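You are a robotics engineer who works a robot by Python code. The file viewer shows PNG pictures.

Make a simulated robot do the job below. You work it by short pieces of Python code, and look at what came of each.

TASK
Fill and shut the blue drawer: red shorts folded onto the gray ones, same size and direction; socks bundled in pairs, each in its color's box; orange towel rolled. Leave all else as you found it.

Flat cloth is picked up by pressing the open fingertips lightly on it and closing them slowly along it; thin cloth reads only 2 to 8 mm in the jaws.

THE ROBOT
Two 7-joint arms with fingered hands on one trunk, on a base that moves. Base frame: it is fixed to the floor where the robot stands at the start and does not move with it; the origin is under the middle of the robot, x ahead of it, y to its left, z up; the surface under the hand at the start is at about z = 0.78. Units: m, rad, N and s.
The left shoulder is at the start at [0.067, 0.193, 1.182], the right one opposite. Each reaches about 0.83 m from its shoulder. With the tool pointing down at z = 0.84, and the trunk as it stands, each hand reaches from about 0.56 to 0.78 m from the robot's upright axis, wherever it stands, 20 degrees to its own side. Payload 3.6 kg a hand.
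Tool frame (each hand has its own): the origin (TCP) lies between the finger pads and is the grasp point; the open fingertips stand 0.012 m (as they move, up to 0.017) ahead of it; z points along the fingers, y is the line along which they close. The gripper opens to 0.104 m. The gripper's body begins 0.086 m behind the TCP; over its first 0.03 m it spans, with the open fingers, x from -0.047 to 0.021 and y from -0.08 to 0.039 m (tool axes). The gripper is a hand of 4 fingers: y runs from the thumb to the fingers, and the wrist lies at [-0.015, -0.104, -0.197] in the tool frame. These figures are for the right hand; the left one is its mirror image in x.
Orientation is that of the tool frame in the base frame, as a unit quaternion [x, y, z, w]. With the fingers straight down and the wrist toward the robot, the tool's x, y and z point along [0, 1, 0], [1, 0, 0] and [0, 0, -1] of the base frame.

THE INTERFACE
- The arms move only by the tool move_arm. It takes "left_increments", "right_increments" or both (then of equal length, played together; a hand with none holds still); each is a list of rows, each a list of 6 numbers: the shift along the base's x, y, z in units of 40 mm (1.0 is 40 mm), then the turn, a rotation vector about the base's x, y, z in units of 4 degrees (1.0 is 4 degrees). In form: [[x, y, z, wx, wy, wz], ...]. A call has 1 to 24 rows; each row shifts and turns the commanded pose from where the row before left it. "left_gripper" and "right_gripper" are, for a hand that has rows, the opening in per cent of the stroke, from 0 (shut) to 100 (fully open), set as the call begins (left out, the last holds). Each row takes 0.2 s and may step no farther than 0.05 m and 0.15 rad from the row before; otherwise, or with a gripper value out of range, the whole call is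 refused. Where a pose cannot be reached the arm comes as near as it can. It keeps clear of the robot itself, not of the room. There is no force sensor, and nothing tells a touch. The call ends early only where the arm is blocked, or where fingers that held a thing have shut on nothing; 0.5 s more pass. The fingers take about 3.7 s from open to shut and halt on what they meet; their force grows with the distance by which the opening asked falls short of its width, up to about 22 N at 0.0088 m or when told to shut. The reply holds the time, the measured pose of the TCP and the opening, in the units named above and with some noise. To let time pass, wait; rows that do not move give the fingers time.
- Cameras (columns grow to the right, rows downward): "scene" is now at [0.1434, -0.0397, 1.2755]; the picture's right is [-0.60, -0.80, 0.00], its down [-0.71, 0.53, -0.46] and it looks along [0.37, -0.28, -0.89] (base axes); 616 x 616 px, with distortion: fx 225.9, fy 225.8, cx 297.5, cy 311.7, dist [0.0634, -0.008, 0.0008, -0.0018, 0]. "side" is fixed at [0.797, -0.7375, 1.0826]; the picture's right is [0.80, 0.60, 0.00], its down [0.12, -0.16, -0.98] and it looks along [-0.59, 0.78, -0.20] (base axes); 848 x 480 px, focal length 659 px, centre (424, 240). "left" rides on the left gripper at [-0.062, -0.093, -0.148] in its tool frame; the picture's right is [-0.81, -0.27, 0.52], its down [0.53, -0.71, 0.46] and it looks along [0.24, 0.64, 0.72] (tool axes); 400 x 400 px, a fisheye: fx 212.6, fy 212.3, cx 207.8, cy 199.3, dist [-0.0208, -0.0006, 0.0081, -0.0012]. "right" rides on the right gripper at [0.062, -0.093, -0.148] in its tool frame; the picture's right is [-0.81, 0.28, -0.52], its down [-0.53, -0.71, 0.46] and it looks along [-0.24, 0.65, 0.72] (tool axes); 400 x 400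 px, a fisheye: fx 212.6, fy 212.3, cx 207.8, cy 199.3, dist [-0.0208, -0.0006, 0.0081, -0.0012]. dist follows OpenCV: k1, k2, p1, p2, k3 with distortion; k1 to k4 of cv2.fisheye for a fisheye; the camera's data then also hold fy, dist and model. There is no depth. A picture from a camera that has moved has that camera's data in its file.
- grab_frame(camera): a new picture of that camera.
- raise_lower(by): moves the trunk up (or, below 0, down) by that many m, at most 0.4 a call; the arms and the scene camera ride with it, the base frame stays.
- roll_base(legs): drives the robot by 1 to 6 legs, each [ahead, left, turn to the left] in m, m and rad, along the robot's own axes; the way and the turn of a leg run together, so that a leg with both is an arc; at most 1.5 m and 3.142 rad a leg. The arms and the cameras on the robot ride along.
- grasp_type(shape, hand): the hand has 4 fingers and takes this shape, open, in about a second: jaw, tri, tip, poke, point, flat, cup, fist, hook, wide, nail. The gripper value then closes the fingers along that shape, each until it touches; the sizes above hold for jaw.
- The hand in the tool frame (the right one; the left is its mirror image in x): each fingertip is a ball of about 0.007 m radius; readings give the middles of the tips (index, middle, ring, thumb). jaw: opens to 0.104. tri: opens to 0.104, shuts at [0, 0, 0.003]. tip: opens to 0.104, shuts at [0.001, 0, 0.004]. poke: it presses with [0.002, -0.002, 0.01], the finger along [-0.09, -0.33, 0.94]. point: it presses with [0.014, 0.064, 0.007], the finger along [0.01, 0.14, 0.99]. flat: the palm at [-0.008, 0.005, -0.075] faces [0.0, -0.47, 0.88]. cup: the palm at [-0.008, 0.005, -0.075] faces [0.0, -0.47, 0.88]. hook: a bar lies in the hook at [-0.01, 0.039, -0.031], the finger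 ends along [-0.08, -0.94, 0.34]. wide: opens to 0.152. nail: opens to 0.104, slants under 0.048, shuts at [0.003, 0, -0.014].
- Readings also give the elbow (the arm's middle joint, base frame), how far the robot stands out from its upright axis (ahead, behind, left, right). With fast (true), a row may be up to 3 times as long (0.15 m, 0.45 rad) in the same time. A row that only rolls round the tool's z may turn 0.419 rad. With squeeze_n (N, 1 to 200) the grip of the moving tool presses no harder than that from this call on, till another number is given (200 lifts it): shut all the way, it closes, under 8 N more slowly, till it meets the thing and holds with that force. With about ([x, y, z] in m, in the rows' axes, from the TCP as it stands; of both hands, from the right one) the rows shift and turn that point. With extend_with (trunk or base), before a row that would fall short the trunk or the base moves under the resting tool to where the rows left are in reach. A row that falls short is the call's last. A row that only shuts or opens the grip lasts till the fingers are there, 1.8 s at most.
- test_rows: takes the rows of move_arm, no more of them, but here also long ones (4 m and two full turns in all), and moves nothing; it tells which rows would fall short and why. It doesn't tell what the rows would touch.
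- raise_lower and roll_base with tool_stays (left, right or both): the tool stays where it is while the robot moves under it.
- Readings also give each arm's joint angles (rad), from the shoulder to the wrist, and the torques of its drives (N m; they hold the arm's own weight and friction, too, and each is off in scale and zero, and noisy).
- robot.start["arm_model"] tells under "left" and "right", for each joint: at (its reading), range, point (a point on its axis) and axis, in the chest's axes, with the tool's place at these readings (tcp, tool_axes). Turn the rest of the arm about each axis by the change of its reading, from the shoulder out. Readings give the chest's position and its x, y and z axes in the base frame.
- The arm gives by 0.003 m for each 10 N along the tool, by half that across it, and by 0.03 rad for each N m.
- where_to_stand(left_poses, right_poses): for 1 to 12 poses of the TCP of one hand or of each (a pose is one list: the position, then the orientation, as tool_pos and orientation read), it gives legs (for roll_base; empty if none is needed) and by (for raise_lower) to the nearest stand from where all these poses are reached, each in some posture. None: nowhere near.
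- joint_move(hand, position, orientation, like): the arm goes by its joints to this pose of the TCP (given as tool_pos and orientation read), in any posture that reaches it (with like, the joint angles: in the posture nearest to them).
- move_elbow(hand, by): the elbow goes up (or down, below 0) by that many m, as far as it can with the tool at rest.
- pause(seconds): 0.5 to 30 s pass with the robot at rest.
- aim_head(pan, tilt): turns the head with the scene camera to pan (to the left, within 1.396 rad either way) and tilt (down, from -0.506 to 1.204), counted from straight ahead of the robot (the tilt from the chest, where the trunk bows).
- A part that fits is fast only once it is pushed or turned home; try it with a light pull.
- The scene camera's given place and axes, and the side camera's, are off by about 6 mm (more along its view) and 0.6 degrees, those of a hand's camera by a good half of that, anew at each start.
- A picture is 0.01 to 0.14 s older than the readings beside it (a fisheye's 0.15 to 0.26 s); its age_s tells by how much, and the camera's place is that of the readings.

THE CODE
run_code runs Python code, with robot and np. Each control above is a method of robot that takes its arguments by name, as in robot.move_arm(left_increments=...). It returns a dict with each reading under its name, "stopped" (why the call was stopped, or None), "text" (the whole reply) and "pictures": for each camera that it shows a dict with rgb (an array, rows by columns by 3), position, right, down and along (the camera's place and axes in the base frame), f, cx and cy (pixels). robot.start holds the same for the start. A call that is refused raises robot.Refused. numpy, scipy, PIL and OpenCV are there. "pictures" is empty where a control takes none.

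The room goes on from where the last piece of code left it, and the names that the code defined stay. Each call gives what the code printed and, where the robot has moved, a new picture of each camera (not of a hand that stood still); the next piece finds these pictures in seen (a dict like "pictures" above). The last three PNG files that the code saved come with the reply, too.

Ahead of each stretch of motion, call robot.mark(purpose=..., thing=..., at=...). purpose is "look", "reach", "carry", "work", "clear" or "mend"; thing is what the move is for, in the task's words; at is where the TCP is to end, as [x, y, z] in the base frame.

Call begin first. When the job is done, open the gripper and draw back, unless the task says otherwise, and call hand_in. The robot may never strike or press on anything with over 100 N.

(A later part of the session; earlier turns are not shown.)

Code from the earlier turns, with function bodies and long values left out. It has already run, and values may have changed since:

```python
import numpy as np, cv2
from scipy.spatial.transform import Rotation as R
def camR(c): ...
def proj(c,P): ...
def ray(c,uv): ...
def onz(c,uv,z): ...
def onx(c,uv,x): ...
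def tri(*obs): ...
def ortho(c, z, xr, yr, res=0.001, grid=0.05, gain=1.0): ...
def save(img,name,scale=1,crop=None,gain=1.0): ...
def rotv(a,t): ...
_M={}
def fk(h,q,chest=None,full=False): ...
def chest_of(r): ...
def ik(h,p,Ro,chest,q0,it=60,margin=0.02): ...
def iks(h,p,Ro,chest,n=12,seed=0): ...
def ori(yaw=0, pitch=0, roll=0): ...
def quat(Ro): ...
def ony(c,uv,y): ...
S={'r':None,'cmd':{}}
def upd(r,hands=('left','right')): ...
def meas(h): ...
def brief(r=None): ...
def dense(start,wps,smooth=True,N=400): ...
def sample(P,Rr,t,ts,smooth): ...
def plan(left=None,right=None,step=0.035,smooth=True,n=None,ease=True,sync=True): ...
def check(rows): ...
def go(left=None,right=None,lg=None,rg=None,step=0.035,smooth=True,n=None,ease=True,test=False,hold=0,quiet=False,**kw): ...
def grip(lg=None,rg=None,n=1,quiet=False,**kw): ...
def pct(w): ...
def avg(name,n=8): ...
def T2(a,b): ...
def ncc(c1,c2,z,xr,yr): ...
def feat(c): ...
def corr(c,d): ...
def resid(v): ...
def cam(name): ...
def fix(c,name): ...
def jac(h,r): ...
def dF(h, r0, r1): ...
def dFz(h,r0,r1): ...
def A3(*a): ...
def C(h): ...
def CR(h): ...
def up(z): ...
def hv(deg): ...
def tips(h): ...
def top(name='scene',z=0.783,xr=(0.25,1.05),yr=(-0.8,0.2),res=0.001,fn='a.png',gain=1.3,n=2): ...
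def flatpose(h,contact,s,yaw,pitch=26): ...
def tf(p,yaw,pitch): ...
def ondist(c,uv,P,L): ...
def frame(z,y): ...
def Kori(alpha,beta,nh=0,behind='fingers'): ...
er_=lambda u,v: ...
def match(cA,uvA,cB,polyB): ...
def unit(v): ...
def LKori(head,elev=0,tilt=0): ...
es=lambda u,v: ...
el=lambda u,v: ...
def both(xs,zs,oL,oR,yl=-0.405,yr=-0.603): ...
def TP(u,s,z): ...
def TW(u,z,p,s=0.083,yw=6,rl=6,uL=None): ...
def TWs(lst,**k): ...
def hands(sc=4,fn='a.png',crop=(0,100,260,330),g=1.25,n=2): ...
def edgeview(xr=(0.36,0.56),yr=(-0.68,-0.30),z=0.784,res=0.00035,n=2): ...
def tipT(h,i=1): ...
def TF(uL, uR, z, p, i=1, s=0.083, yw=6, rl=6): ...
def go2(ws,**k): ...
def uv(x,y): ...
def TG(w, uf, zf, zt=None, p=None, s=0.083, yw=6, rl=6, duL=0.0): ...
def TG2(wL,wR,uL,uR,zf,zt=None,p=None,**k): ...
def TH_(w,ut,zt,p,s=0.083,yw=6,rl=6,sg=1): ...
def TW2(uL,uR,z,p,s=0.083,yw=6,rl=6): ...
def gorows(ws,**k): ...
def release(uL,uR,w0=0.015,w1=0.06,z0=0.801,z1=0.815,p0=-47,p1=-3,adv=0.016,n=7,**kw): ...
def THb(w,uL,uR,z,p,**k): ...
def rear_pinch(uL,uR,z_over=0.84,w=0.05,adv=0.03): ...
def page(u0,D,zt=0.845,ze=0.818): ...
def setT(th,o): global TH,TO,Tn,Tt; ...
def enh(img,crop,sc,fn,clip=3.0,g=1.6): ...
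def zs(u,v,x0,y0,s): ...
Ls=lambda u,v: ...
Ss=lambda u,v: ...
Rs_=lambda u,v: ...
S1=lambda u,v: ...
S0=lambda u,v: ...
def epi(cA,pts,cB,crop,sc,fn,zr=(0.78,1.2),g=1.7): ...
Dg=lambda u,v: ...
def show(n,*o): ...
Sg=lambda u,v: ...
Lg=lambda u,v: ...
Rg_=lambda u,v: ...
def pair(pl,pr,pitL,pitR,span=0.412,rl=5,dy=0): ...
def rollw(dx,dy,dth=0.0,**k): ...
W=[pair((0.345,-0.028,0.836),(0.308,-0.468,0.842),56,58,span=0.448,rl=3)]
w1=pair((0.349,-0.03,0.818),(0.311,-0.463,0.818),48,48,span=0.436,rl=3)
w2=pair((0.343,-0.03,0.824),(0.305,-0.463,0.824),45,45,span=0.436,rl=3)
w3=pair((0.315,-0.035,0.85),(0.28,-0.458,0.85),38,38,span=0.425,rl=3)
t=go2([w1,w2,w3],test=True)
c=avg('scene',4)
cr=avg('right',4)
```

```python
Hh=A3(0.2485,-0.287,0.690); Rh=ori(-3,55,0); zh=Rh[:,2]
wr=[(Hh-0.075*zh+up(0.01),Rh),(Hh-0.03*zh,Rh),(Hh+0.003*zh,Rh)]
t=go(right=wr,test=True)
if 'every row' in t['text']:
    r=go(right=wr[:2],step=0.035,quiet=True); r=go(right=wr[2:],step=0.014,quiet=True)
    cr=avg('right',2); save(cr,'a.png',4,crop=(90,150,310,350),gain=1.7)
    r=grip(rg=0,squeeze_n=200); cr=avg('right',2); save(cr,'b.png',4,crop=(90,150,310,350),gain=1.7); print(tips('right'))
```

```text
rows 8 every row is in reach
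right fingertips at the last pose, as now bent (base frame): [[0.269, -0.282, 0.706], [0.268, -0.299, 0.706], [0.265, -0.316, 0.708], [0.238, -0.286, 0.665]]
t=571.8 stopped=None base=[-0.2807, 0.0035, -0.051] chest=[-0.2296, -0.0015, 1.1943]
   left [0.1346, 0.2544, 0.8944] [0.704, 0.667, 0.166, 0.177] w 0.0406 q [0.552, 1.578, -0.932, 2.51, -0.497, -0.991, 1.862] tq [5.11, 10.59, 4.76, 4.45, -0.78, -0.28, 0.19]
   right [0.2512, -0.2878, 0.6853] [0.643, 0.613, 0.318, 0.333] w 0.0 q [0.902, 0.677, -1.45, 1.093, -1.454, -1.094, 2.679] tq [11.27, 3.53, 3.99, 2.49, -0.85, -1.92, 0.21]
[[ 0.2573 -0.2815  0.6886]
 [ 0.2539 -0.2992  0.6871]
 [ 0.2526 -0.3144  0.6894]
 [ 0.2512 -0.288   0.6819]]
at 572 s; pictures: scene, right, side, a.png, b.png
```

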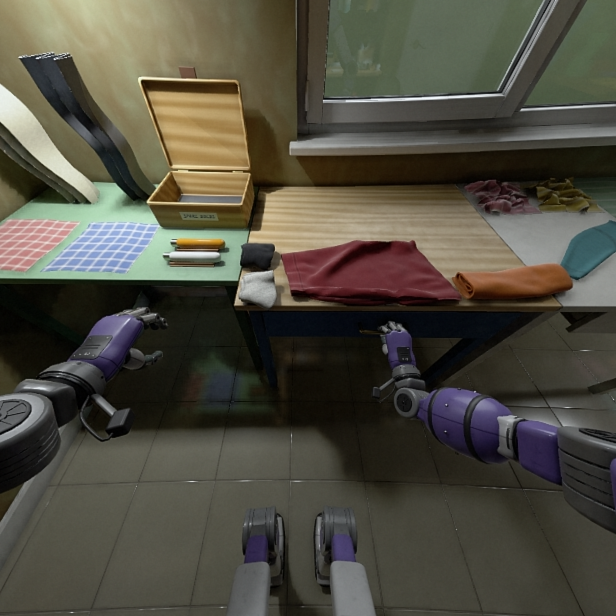

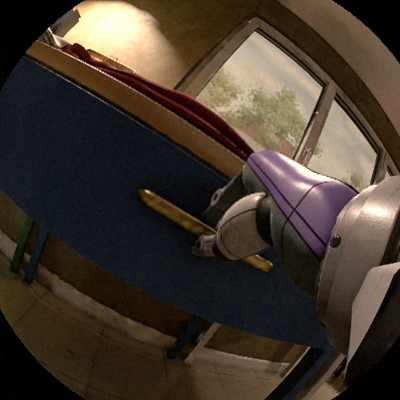

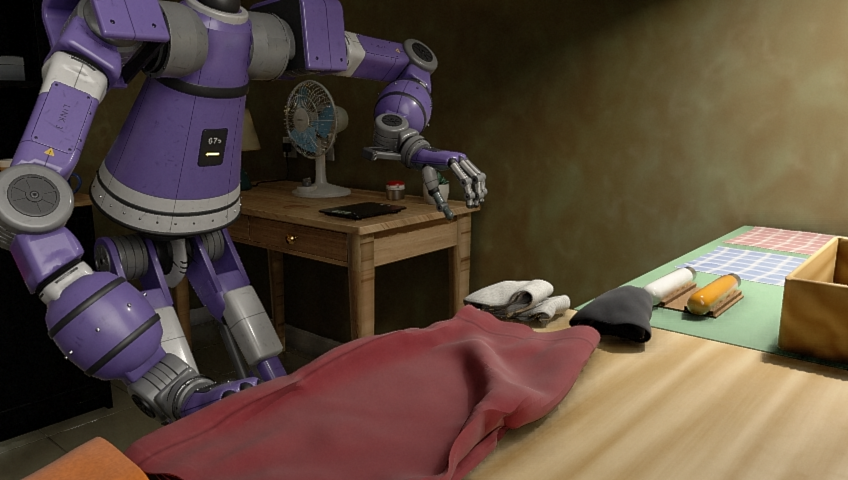

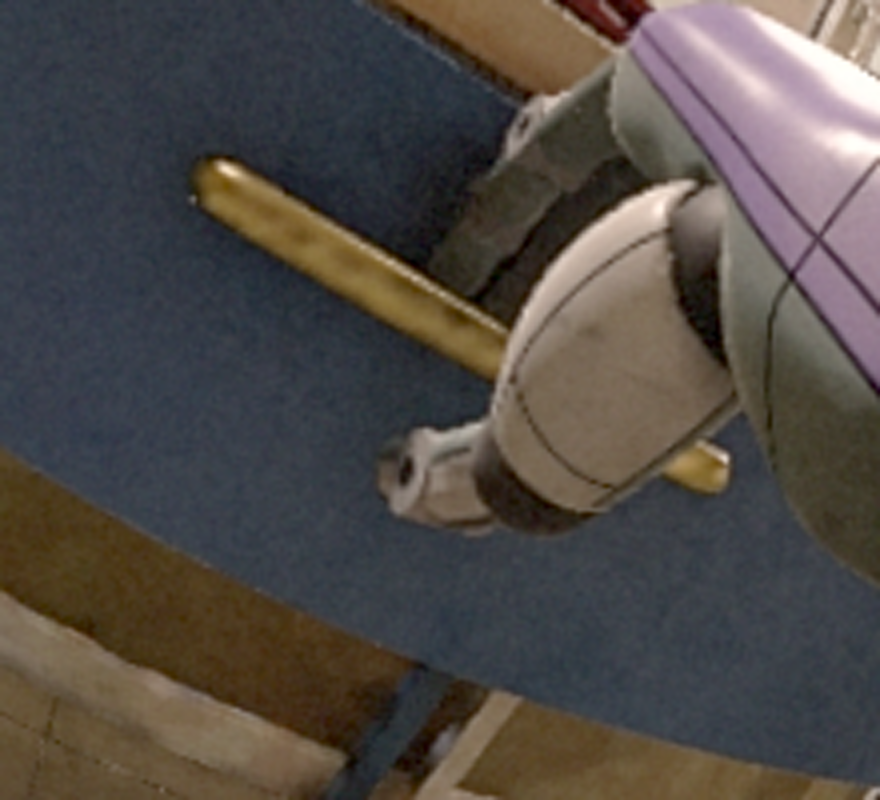

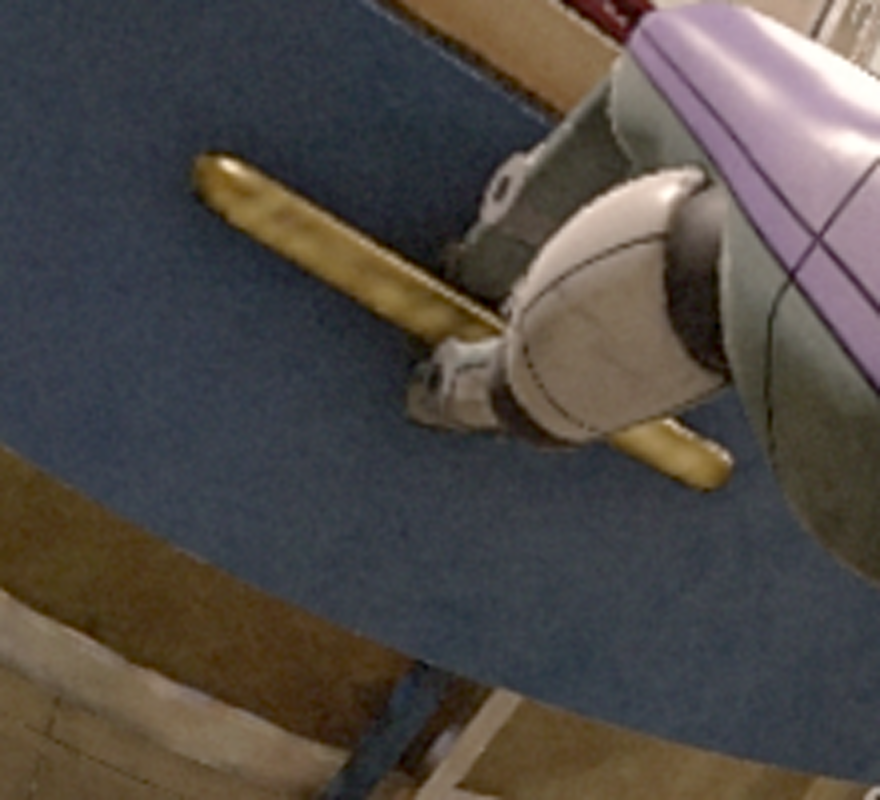

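```python
U=hv(-3.4)
robot.mark(purpose='work',thing='blue drawer',at=[-0.19,-0.261,0.686])
r0=S['r']
r=rollw(-0.19*U[0],-0.19*U[1])
P0=A3(0.251,-0.2875,0.686)
print(dF('right',r0,r), (P0-C('right'))@U,(P0-C('right'))@hv(86.6))
t=go(right=[(P0-0.46*U,Rh)],test=True)
ra=S['r']; r=go(right=[(P0-0.32*U,Rh)],step=0.022); print(dF('right',ra,r))
```

```text
t=574.0 stopped=None base=[-0.4699, 0.0105, -0.054] chest=[-0.4185, 0.0097, 1.1943]
   left [-0.0544, 0.2657, 0.8947] [0.704, 0.667, 0.166, 0.177] w 0.0406 q [0.553, 1.578, -0.93, 2.51, -0.497, -0.991, 1.862] tq [5.09, 10.26, 4.58, 4.11, -0.81, -0.28, 0.2]
   right [0.0617, -0.2755, 0.6847] [0.641, 0.612, 0.32, 0.334] w 0.0 q [0.901, 0.67, -1.45, 1.084, -1.457, -1.101, 2.684] tq [17.09, 5.04, 7.96, 2.03, -0.85, -3.49, 0.17]
[-6.9  3.  -5.5] 0.18967847590888032 -0.000752181417155576
rows 8 every row is in reach
right fingertips at the last pose, as now bent (base frame): [[-0.203, -0.255, 0.689], [-0.208, -0.27, 0.687], [-0.21, -0.286, 0.689], [-0.208, -0.26, 0.684]]
t=575.5 stopped=None base=[-0.4701, 0.0105, -0.054] chest=[-0.4188, 0.0098, 1.1942]
   left [-0.0547, 0.2657, 0.8945] [0.704, 0.667, 0.166, 0.177] w 0.0406 q [0.552, 1.578, -0.93, 2.512, -0.497, -0.991, 1.862] tq [5.21, 10.41, 4.62, 4.23, -0.79, -0.37, 0.16]
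   right [-0.0665, -0.2676, 0.6846] [0.644, 0.609, 0.319, 0.336] w 0.0 q [0.675, 0.829, -1.487, 1.398, -1.489, -1.347, 2.56] tq [8.56, 6.54, 5.54, 2.67, -0.99, -3.59, 0.13]
[13.6  0.2 -2.3]
at 575 s; pictures: scene, right, left, side
```

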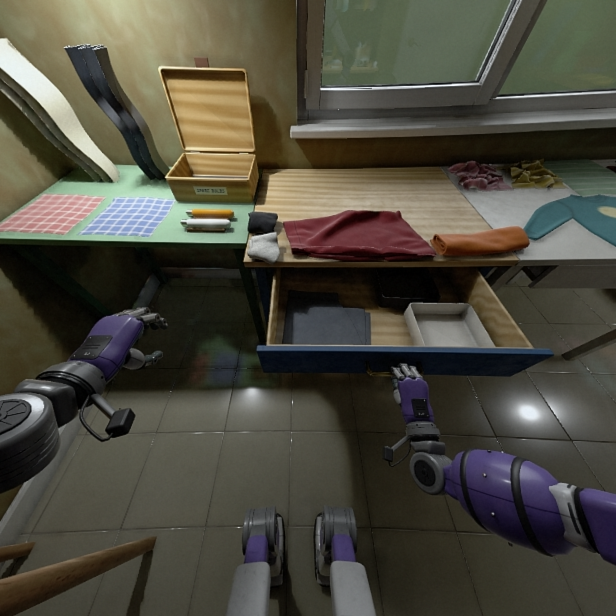

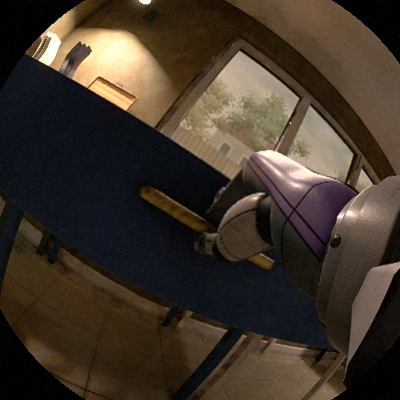

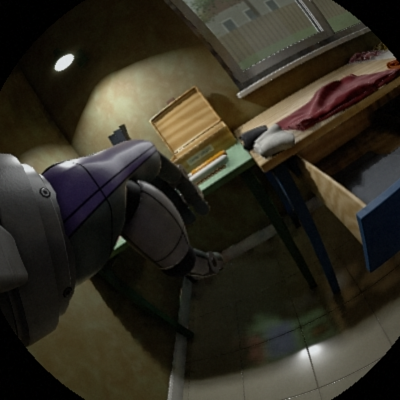

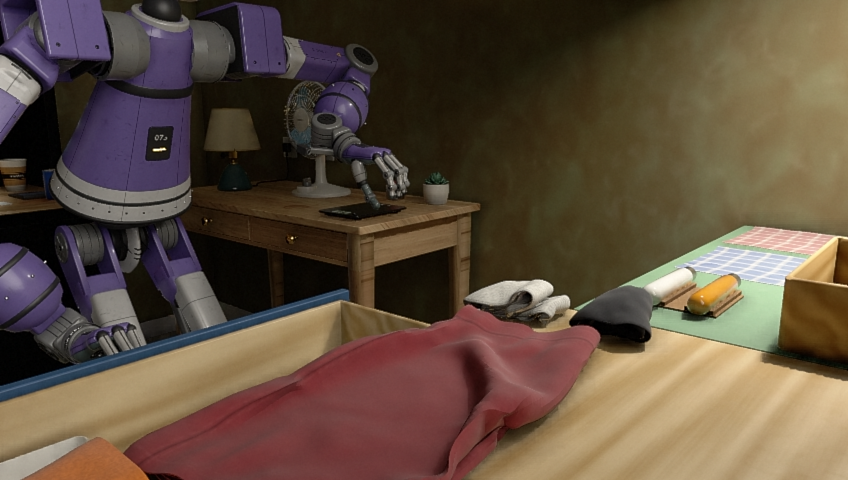

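```python
c=seen['scene']; print('desk leg',onz(c,(155,541),0),onz(c,(30,546),0),'wall',onz(c,(0,470),0),onz(c,(150,300),0))
d=seen['side']; print('desk corners',onz(d,(360,226),0.75),onz(d,(480,204),0.75),onz(d,(153,192),0.75))
prev=S['r']
for dd in (0.345,0.37,0.395,0.42,0.44,0.46):
    r=go(right=[(P0-dd*U,Rh)],n=2,ease=False,quiet=True)
    e=(meas('right')[0]-(P0-dd*U))@U; f=dF('right',prev,r)
    print(dd,'lag %.4f'%e,f,r['right_width'],r['right_joint torques'])
    if f[0]>7 or e>0.004 or r['right_width']>0.003 or r['stopped']: break
    prev=r
```

```text
desk leg [-0.41092027  0.56395993  0.        ] [-0.38227309  1.02323542  0.        ] wall [-0.1258522   1.30668957  0.        ] [0.845807  1.0194374 0.       ]
desk corners [-0.43766499  0.61322501  0.75      ] [-0.3915387   1.17223207  0.75      ] [-1.58363262  0.678662    0.75      ]
0.345 lag 0.0019 [ 2.4 -1.5 -0.1] 0.0 [6.89, 6.45, 4.79, 3.4, -1.27, -3.35, 0.14]
0.37 lag 0.0021 [1.3 1.1 0.3] 0.0 [5.7, 6.97, 4.72, 2.94, -1.01, -3.4, 0.13]
0.395 lag 0.0022 [ 2.9  0.5 -0.7] 0.0 [4.32, 6.84, 4.0, 3.11, -0.96, -3.52, 0.08]
  off right [ 0.0136 -0.0028 -0.001 ]
0.42 lag 0.0137 [23.7 -4.4 -0.4] 0.0 [-7.62, 6.0, -4.53, 4.18, -1.57, -2.5, 0.11]
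at 579 s; pictures: scene, right, side
```

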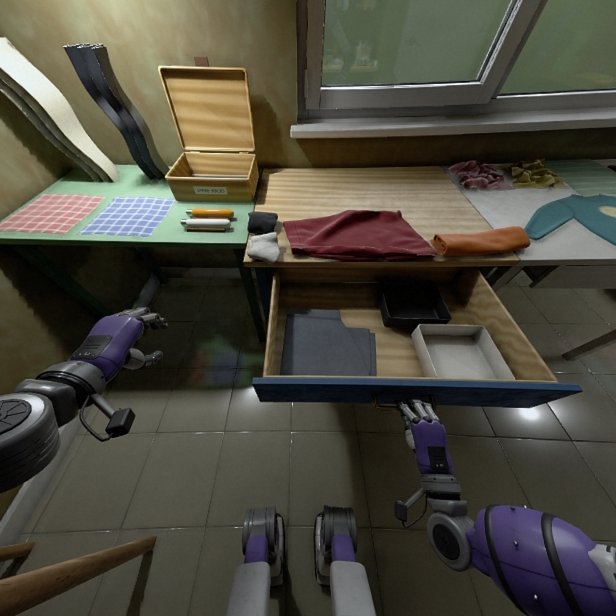

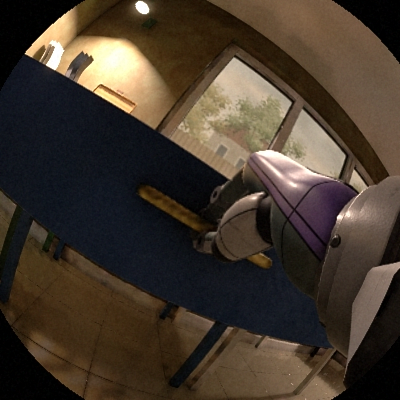

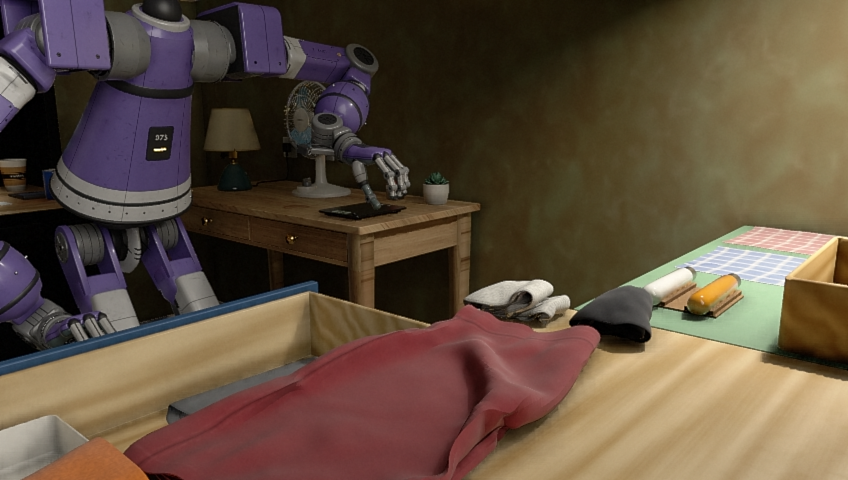

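```python
robot.mark(purpose='clear',thing='blue drawer',at=[-0.15,-0.27,0.9])
r=go(right=[(P0-0.403*U,Rh)],n=1,quiet=True)
r=grip(rg=pct(0.038),quiet=True); print(r['right_width'])
Pd=C('right'); 
wr=[(Pd-0.03*zh,Rh),(Pd-0.06*zh+up(0.03),Rh),(A3(-0.16,-0.30,0.82),ori(-3,40,0)),(A3(-0.04,-0.28,0.90),ori(-3,15,0))]
t=go(right=wr,test=True)
if 'every row' in t['text']:
    r=go(right=wr,step=0.035)
    print({k:v for k,v in r.items() if 'stands out' in k or 'elbow' in k})
    DS2=avg('scene',6); DR2=avg('right',6)
    save(ortho(DS2,0.63,(-0.16,0.44),(-0.68,0.14),0.0008,gain=1.7),'a.png'); save(ortho(DR2,0.63,(-0.16,0.44),(-0.68,0.14),0.0008,gain=1.7),'b.png')
```

```text
0.0384
rows 10 every row is in reach
right fingertips at the last pose, as now bent (base frame): [[-0.015, -0.274, 0.904], [-0.016, -0.292, 0.904], [-0.017, -0.308, 0.908], [-0.066, -0.278, 0.891]]
t=584.1 stopped=None base=[-0.47, 0.0105, -0.054] chest=[-0.4197, 0.01, 1.1951]
   left [-0.0551, 0.2658, 0.8948] [0.704, 0.667, 0.166, 0.177] w 0.0406 q [0.552, 1.574, -0.932, 2.508, -0.497, -0.991, 1.861] tq [5.05, 10.43, 4.58, 3.89, -0.88, -0.25, 0.24]
   right [-0.0404, -0.2799, 0.9008] [0.718, 0.683, 0.091, 0.095] w 0.04 q [0.995, 1.45, -1.002, 2.407, 0.227, -0.962, 1.372] tq [6.75, 5.23, 5.83, 2.39, -0.64, 0.09, 0.07]
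{'left_elbow': [-0.356, 0.512, 1.165], 'right_elbow': [-0.383, -0.492, 1.14], 'stands out': [0.5, 0.26, 0.57, 0.57]}
at 584 s; pictures: scene, right, side, a.png, b.png
```

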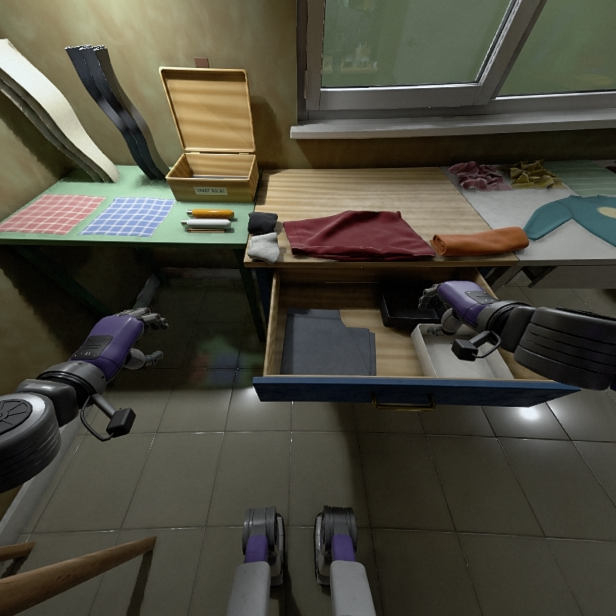

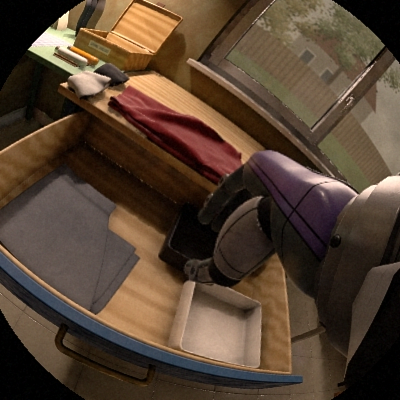

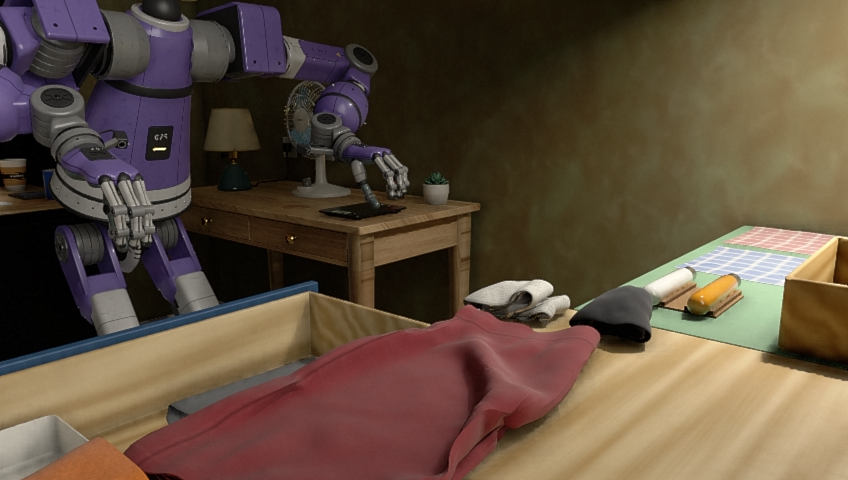

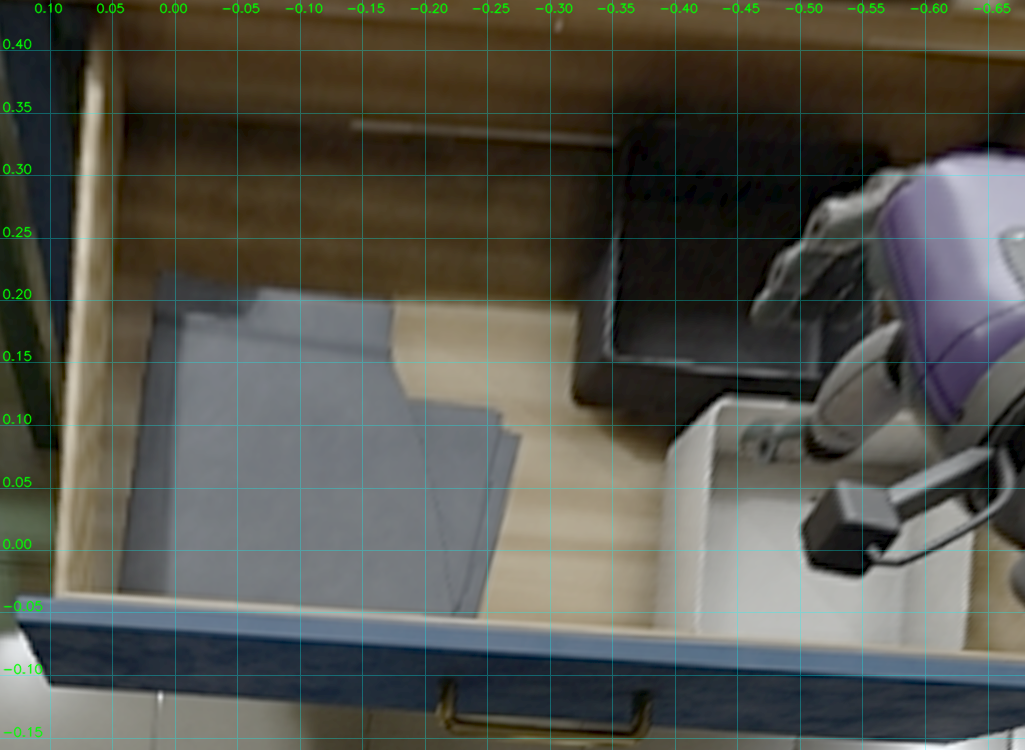

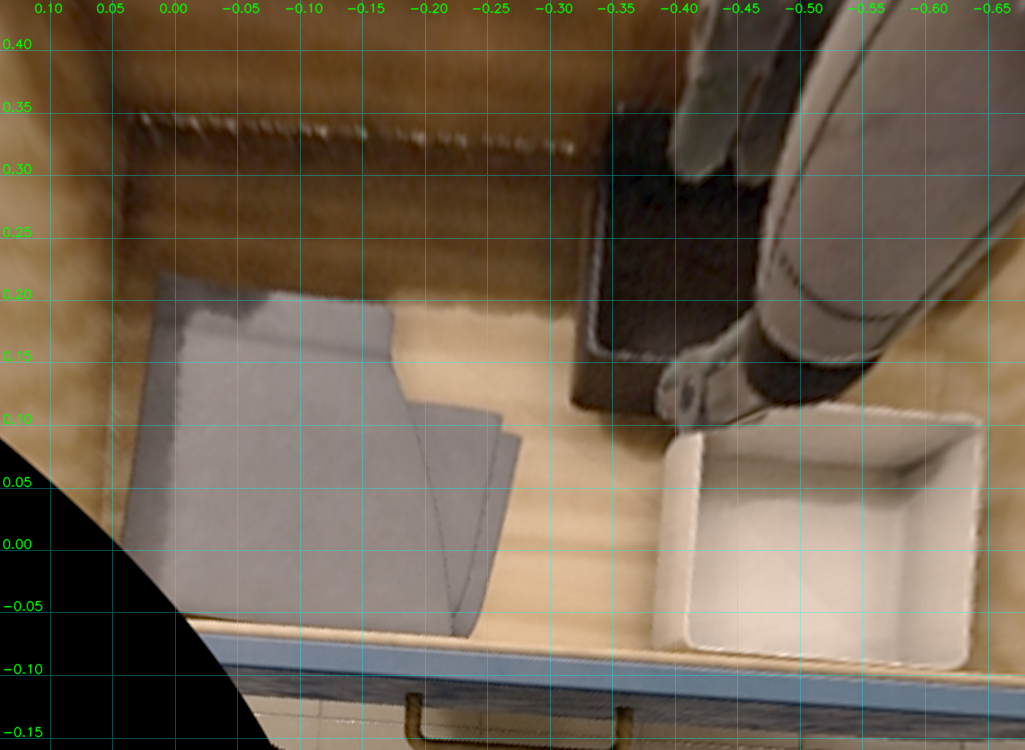

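```python
def chest_at(x,y,h,dz=0):
    r=S['r']; bx,by,bh=r['robot x, y, heading']; cp,cR=chest_of(r)
    Rz=R.from_euler('z',h-bh).as_matrix()
    return A3(x,y,dz)+Rz@(cp-A3(bx,by,0)),Rz@cR
def reach(h,p,Ro,ch):
    q,e=ik(h,np.array(p,float),Ro,ch,S['r'][h+'_joint angles']); m=_M[h]['rng']
    return round(e,4),q.round(2),round(float(np.minimum(q-m[:,0],m[:,1]-q).min()),2)
for st in ((0.02,0.39,-35),(0.05,0.40,-45),(0.08,0.42,-55)):
    ch=chest_at(st[0],st[1],np.radians(st[2]))
    print(st,reach('left',(0.485,-0.005,0.80),ori(-84-8,5,-10),ch),reach('right',(0.352,-0.02,0.80),ori(-84+10,5,14),ch))
    print('   high',reach('left',(0.45,-0.12,1.26),ori(-84-8,15,-10),ch),reach('right',(0.32,-0.13,1.26),ori(-84+10,15,14),ch))
print(onz(DS2,(253,378),0.745))
```

```text
(0.02, 0.39, -35) (0.0001, array([ 1.59,  0.2 , -1.41,  0.9 ,  1.68, -0.73, -0.5 ]), 0.6) (0.0, array([ 0.99,  0.64, -1.02,  1.98,  0.02, -1.59,  1.78]), 0.42)
   high (0.0158, array([ 2.42, -0.34, -0.77,  0.05,  1.5 , -1.24, -0.47]), 0.02) (0.0, array([ 2.27,  0.87, -1.08,  1.9 ,  0.94, -1.98,  1.46]), 0.02)
(0.05, 0.4, -45) (0.0, array([ 1.55,  0.48, -1.43,  1.24,  1.48, -0.63, -0.16]), 0.89) (0.0, array([ 1.02,  0.53, -1.06,  1.94,  0.01, -1.54,  1.67]), 0.47)
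   high (0.0, array([ 2.21,  0.03, -0.84,  0.77,  1.36, -1.31, -0.03]), 0.43) (0.0, array([ 2.16,  0.68, -0.95,  1.84,  0.86, -1.97,  1.37]), 0.03)
(0.08, 0.42, -55) (0.0, array([ 1.48,  0.69, -1.38,  1.44,  1.26, -0.61,  0.12]), 1.07) (0.0, array([ 1.06,  0.44, -1.1 ,  1.87,  0.02, -1.45,  1.55]), 0.56)
   high (0.0, array([ 2.14,  0.23, -0.82,  1.05,  1.27, -1.37,  0.17]), 0.63) (0.0001, array([ 2.07,  0.49, -0.83,  1.75,  0.75, -1.94,  1.22]), 0.07)
[-0.08651565  0.10429053  0.745     ]
at 584 s; pictures: none, as the robot has not moved
```

```python
def leg(p0,p1):
    d=np.array(p1[:2])-np.array(p0[:2]); th=p1[2]-p0[2]; a=p0[2]+th/2
    k=1.0 if abs(th)<1e-6 else (th/2)/np.sin(th/2)
    return [float(k*(d[0]*np.cos(a)+d[1]*np.sin(a))),float(k*(-d[0]*np.sin(a)+d[1]*np.cos(a))),float(th)]
def drive(*pts,**k):
    p=list(S['r']['robot x, y, heading']); L=[]
    for q in pts:
        q=[q[0],q[1],np.radians(q[2]) if len(q)>2 else p[2]]; L.append(leg(p,q)); p=q
    r=robot.roll_base(legs=L,**k); upd(r); brief(r); return r
robot.mark(purpose='reach',thing='red shorts',at=[0.42,-0.01,0.80])
r=drive((-0.33,0.32),(0.06,0.37,-45))
```

```text
t=591.5 stopped=stopped in leg 1: the robot was blocked (the scanner: something stands in the base's way); the commanded pose is now the measured one base=[-0.3353, 0.3065, -0.049] chest=[-0.2867, 0.3064, 1.1951]
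   left [0.0778, 0.5623, 0.8948] [0.704, 0.667, 0.166, 0.177] w 0.0406 q [0.552, 1.574, -0.932, 2.508, -0.499, -0.991, 1.862] tq [4.91, 9.95, 4.64, 4.13, -0.83, -0.3, 0.22]
   right [0.0922, 0.0165, 0.9004] [0.719, 0.682, 0.091, 0.096] w 0.04 q [0.991, 1.45, -1.002, 2.407, 0.222, -0.963, 1.377] tq [7.2, 5.99, 6.27, 2.02, -0.54, 0.18, 0.04]
at 592 s; pictures: scene, right, left, side
```

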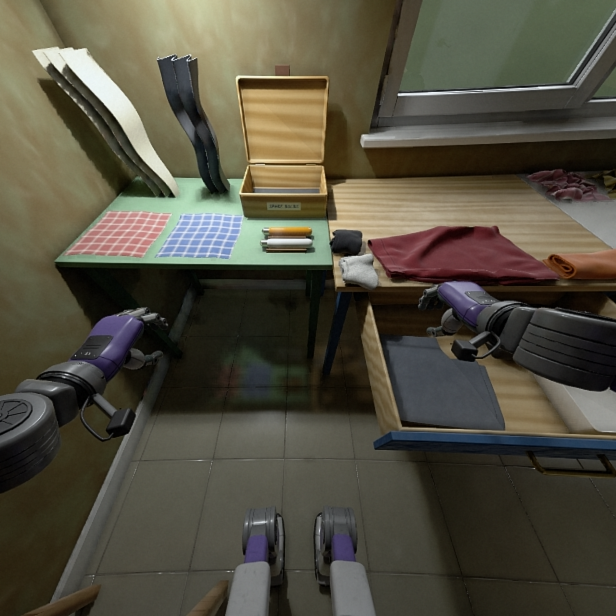

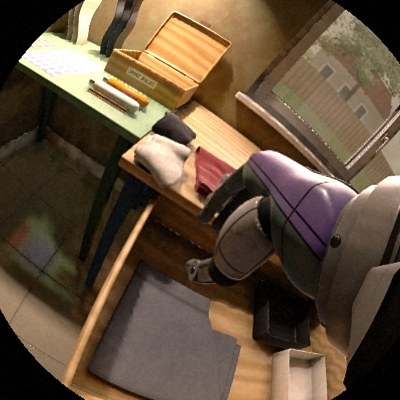

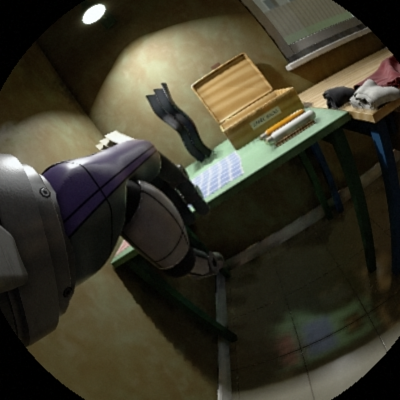

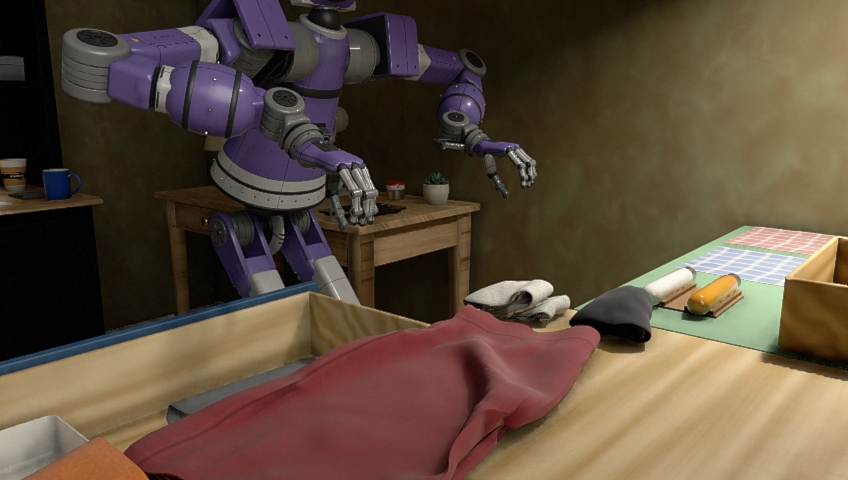

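```python
c=seen['scene']; print('wall',onz(c,(80,570),0),onz(c,(192,300),0),'green leg',onz(c,(310,358),0),'blue leg',onz(c,(326,376),0),'desk',onz(c,(226,581),0))
r=drive((-0.25,0.308),(0.06,0.38,-45))
```

```text
wall [-0.32886027  1.10266692  0.        ] [0.96570677 1.02102011 0.        ] green leg [0.45163106 0.19054136 0.        ] blue leg [0.33280763 0.10632922 0.        ] desk [-3.97967259e-01  5.70077948e-01 -2.22044605e-16]
t=594.9 stopped=None base=[0.0607, 0.3788, -0.787] chest=[0.0928, 0.3448, 1.195]
   left [0.5345, 0.2879, 0.8946] [0.898, 0.367, 0.091, 0.225] w 0.0406 q [0.552, 1.574, -0.932, 2.508, -0.499, -0.991, 1.862] tq [4.73, 9.78, 4.51, 3.9, -0.81, -0.28, 0.22]
   right [0.1769, -0.1248, 0.9003] [0.917, 0.376, 0.05, 0.122] w 0.04 q [0.991, 1.45, -1.002, 2.407, 0.222, -0.963, 1.377] tq [7.26, 5.31, 6.31, 2.12, -0.51, 0.16, -0.01]
at 595 s; pictures: scene, right, left, side
```

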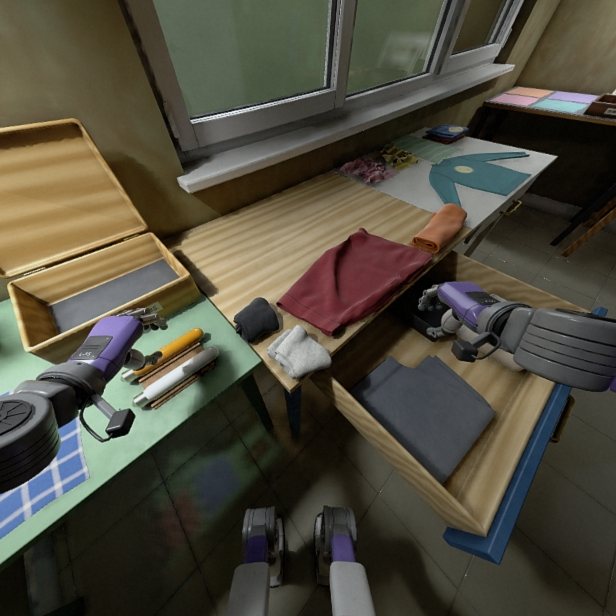

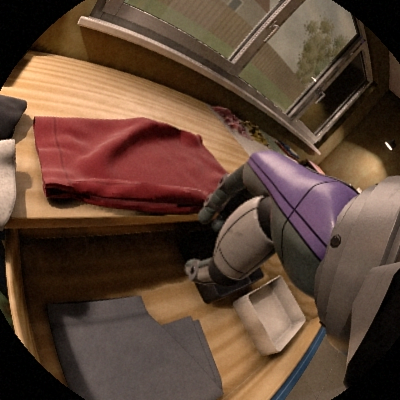

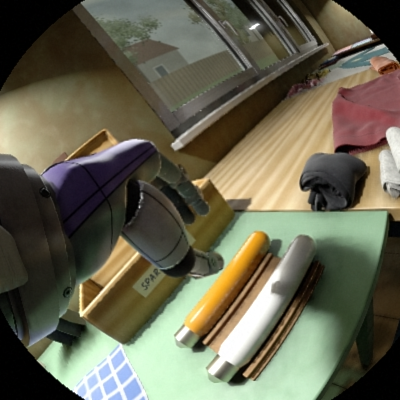

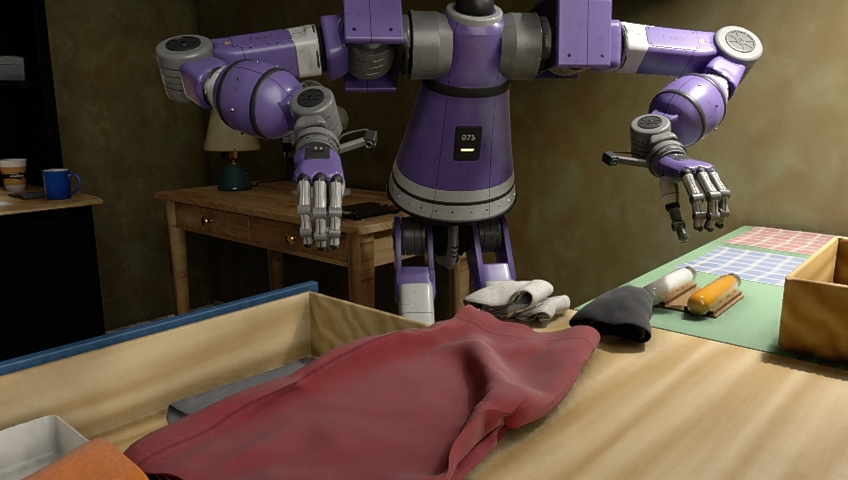

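```python
GS=avg('scene',8); GR=avg('right',8); GL=avg('left',6)
a=ortho(GS,0.632,(-0.12,0.28),(-0.32,0.10),0.0007,gain=1.8); b=ortho(GR,0.632,(-0.12,0.28),(-0.32,0.10),0.0007,gain=1.8); save(np.hstack([a,b]),'a.png')
a=ortho(GS,0.797,(0.27,0.58),(-0.10,0.18),0.0005,grid=0.02,gain=1.6); b=ortho(GR,0.797,(0.27,0.58),(-0.10,0.18),0.0005,grid=0.02,gain=1.6); save(np.hstack([a,b]),'b.png')
enh(GL,(285,90,400,230),7,'c.png',clip=2,g=1.9)
```

```text
at 595 s; pictures: a.png, b.png, c.png
```

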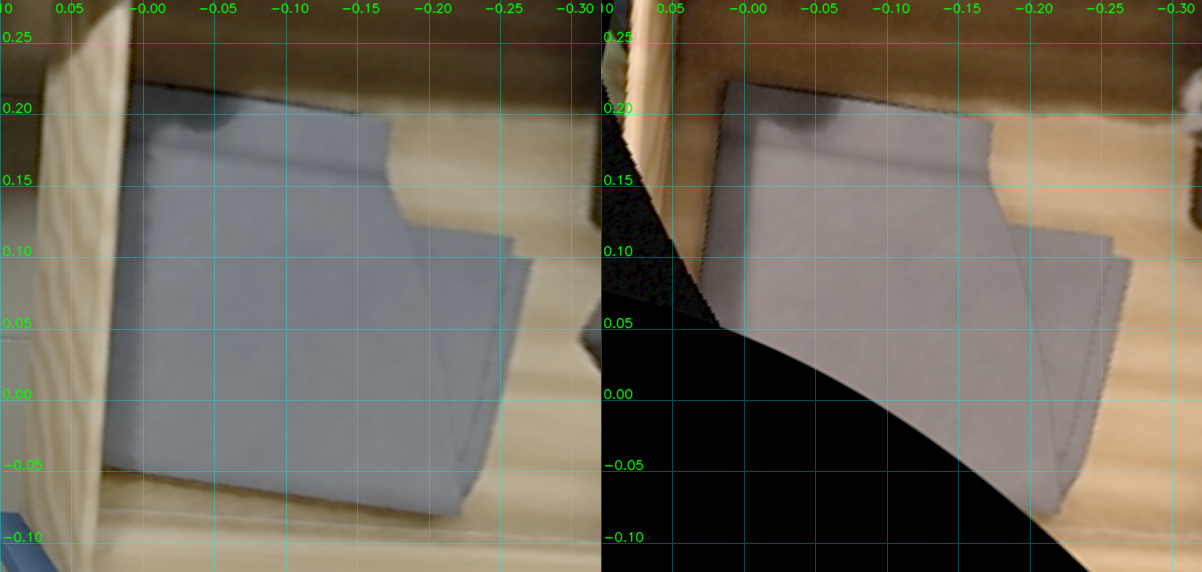

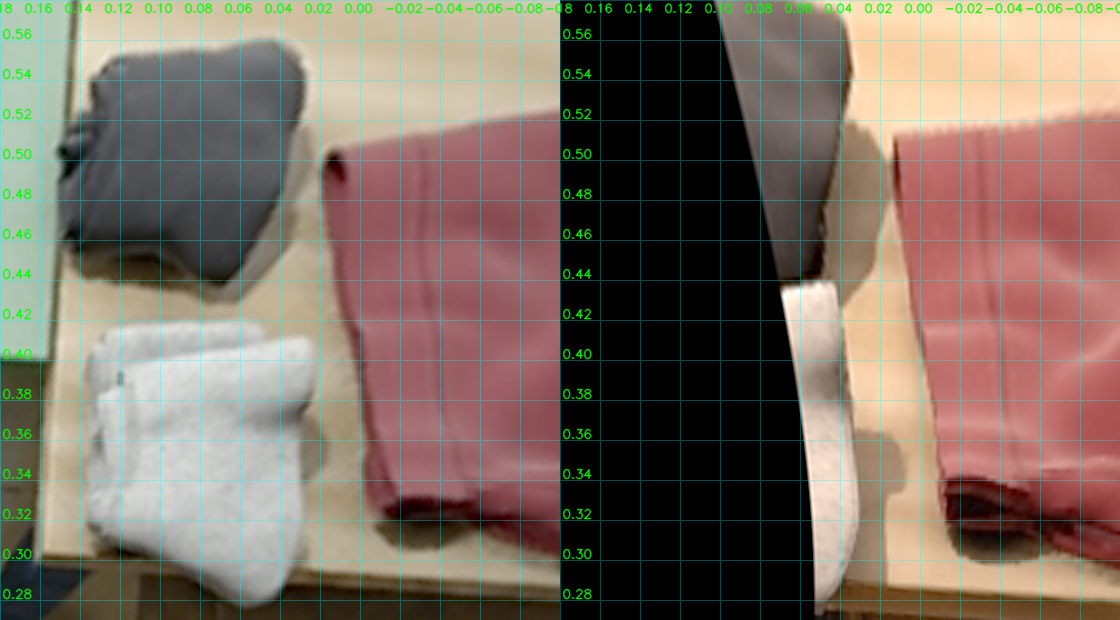

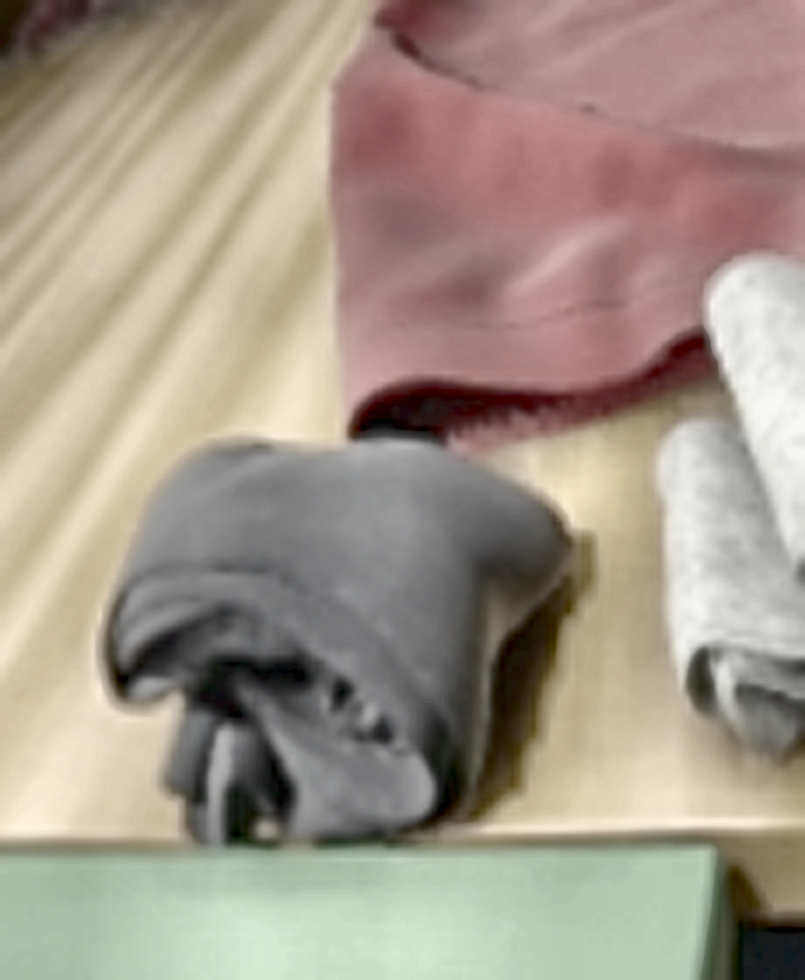

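```python
def thumb_pose(T,Ro,w): return (A3(*T)-Ro@A3(0,-(w/2+0.008),0.002),Ro)
RL=ori(-81-9,10,-12); RR=ori(-81+10,10,14); w=0.05
gl=thumb_pose((0.481,0.0235,0.7893),RL,w); gr=thumb_pose((0.343,0.004,0.7893),RR,w)
print(gl[0],gr[0],np.linalg.norm(gl[0]-gr[0]))
wl=[(A3(0.51,0.13,0.92),ori(-70,18,-6)),(gl[0]+A3(0,-0.005,0.075),RL)]; wr=[(A3(0.27,-0.06,0.905),ori(-58,12,7)),(gr[0]+A3(0,-0.005,0.075),RR)]
t=go(left=wl+[gl],right=wr+[gr],test=True)
if 'every row' in t['text']:
    r=go(left=wl,right=wr,step=0.04,lg=pct(w),rg=pct(w),squeeze_n=14)
    cl,cr=hands(crop=(0,130,300,400),sc=3.3,g=1.5)
    a=ortho(cl,0.797,(0.29,0.55),(-0.08,0.10),0.0004,grid=0.02,gain=1.6); b=ortho(cr,0.797,(0.29,0.55),(-0.08,0.10),0.0004,grid=0.02,gain=1.5); save(np.hstack([a,b]),'a.png')
```

```text
[ 0.48260092 -0.00865136  0.79683174] [ 0.35170615 -0.02700618  0.79677128] 0.13217543218253322
rows 12 every row is in reach
left fingertips at the last pose, as now bent (base frame): [[0.476, -0.036, 0.799], [0.493, -0.036, 0.795], [0.51, -0.036, 0.796], [0.48, 0.019, 0.789]]
right fingertips at the last pose, as now bent (base frame): [[0.366, -0.049, 0.799], [0.35, -0.055, 0.795], [0.334, -0.059, 0.795], [0.345, -0.001, 0.79]]
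t=597.6 stopped=None base=[0.061, 0.3788, -0.787] chest=[0.0928, 0.3449, 1.1949]
   left [0.4829, -0.0131, 0.8713] [0.99, 0.01, -0.107, 0.087] w 0.049 q [1.443, 0.611, -1.145, 1.527, 1.276, -0.775, 0.045] tq [15.06, 1.9, 7.36, 3.81, 0.16, 0.79, 0.14]
   right [0.3516, -0.0319, 0.872] [0.977, 0.153, 0.133, 0.065] w 0.0499 q [1.112, 0.548, -1.068, 2.133, 0.014, -1.716, 1.618] tq [12.27, 1.1, 5.36, 3.94, -0.67, 0.25, -0.01]
at 598 s; pictures: scene, right, left, side, b.png, c.png, a.png
```

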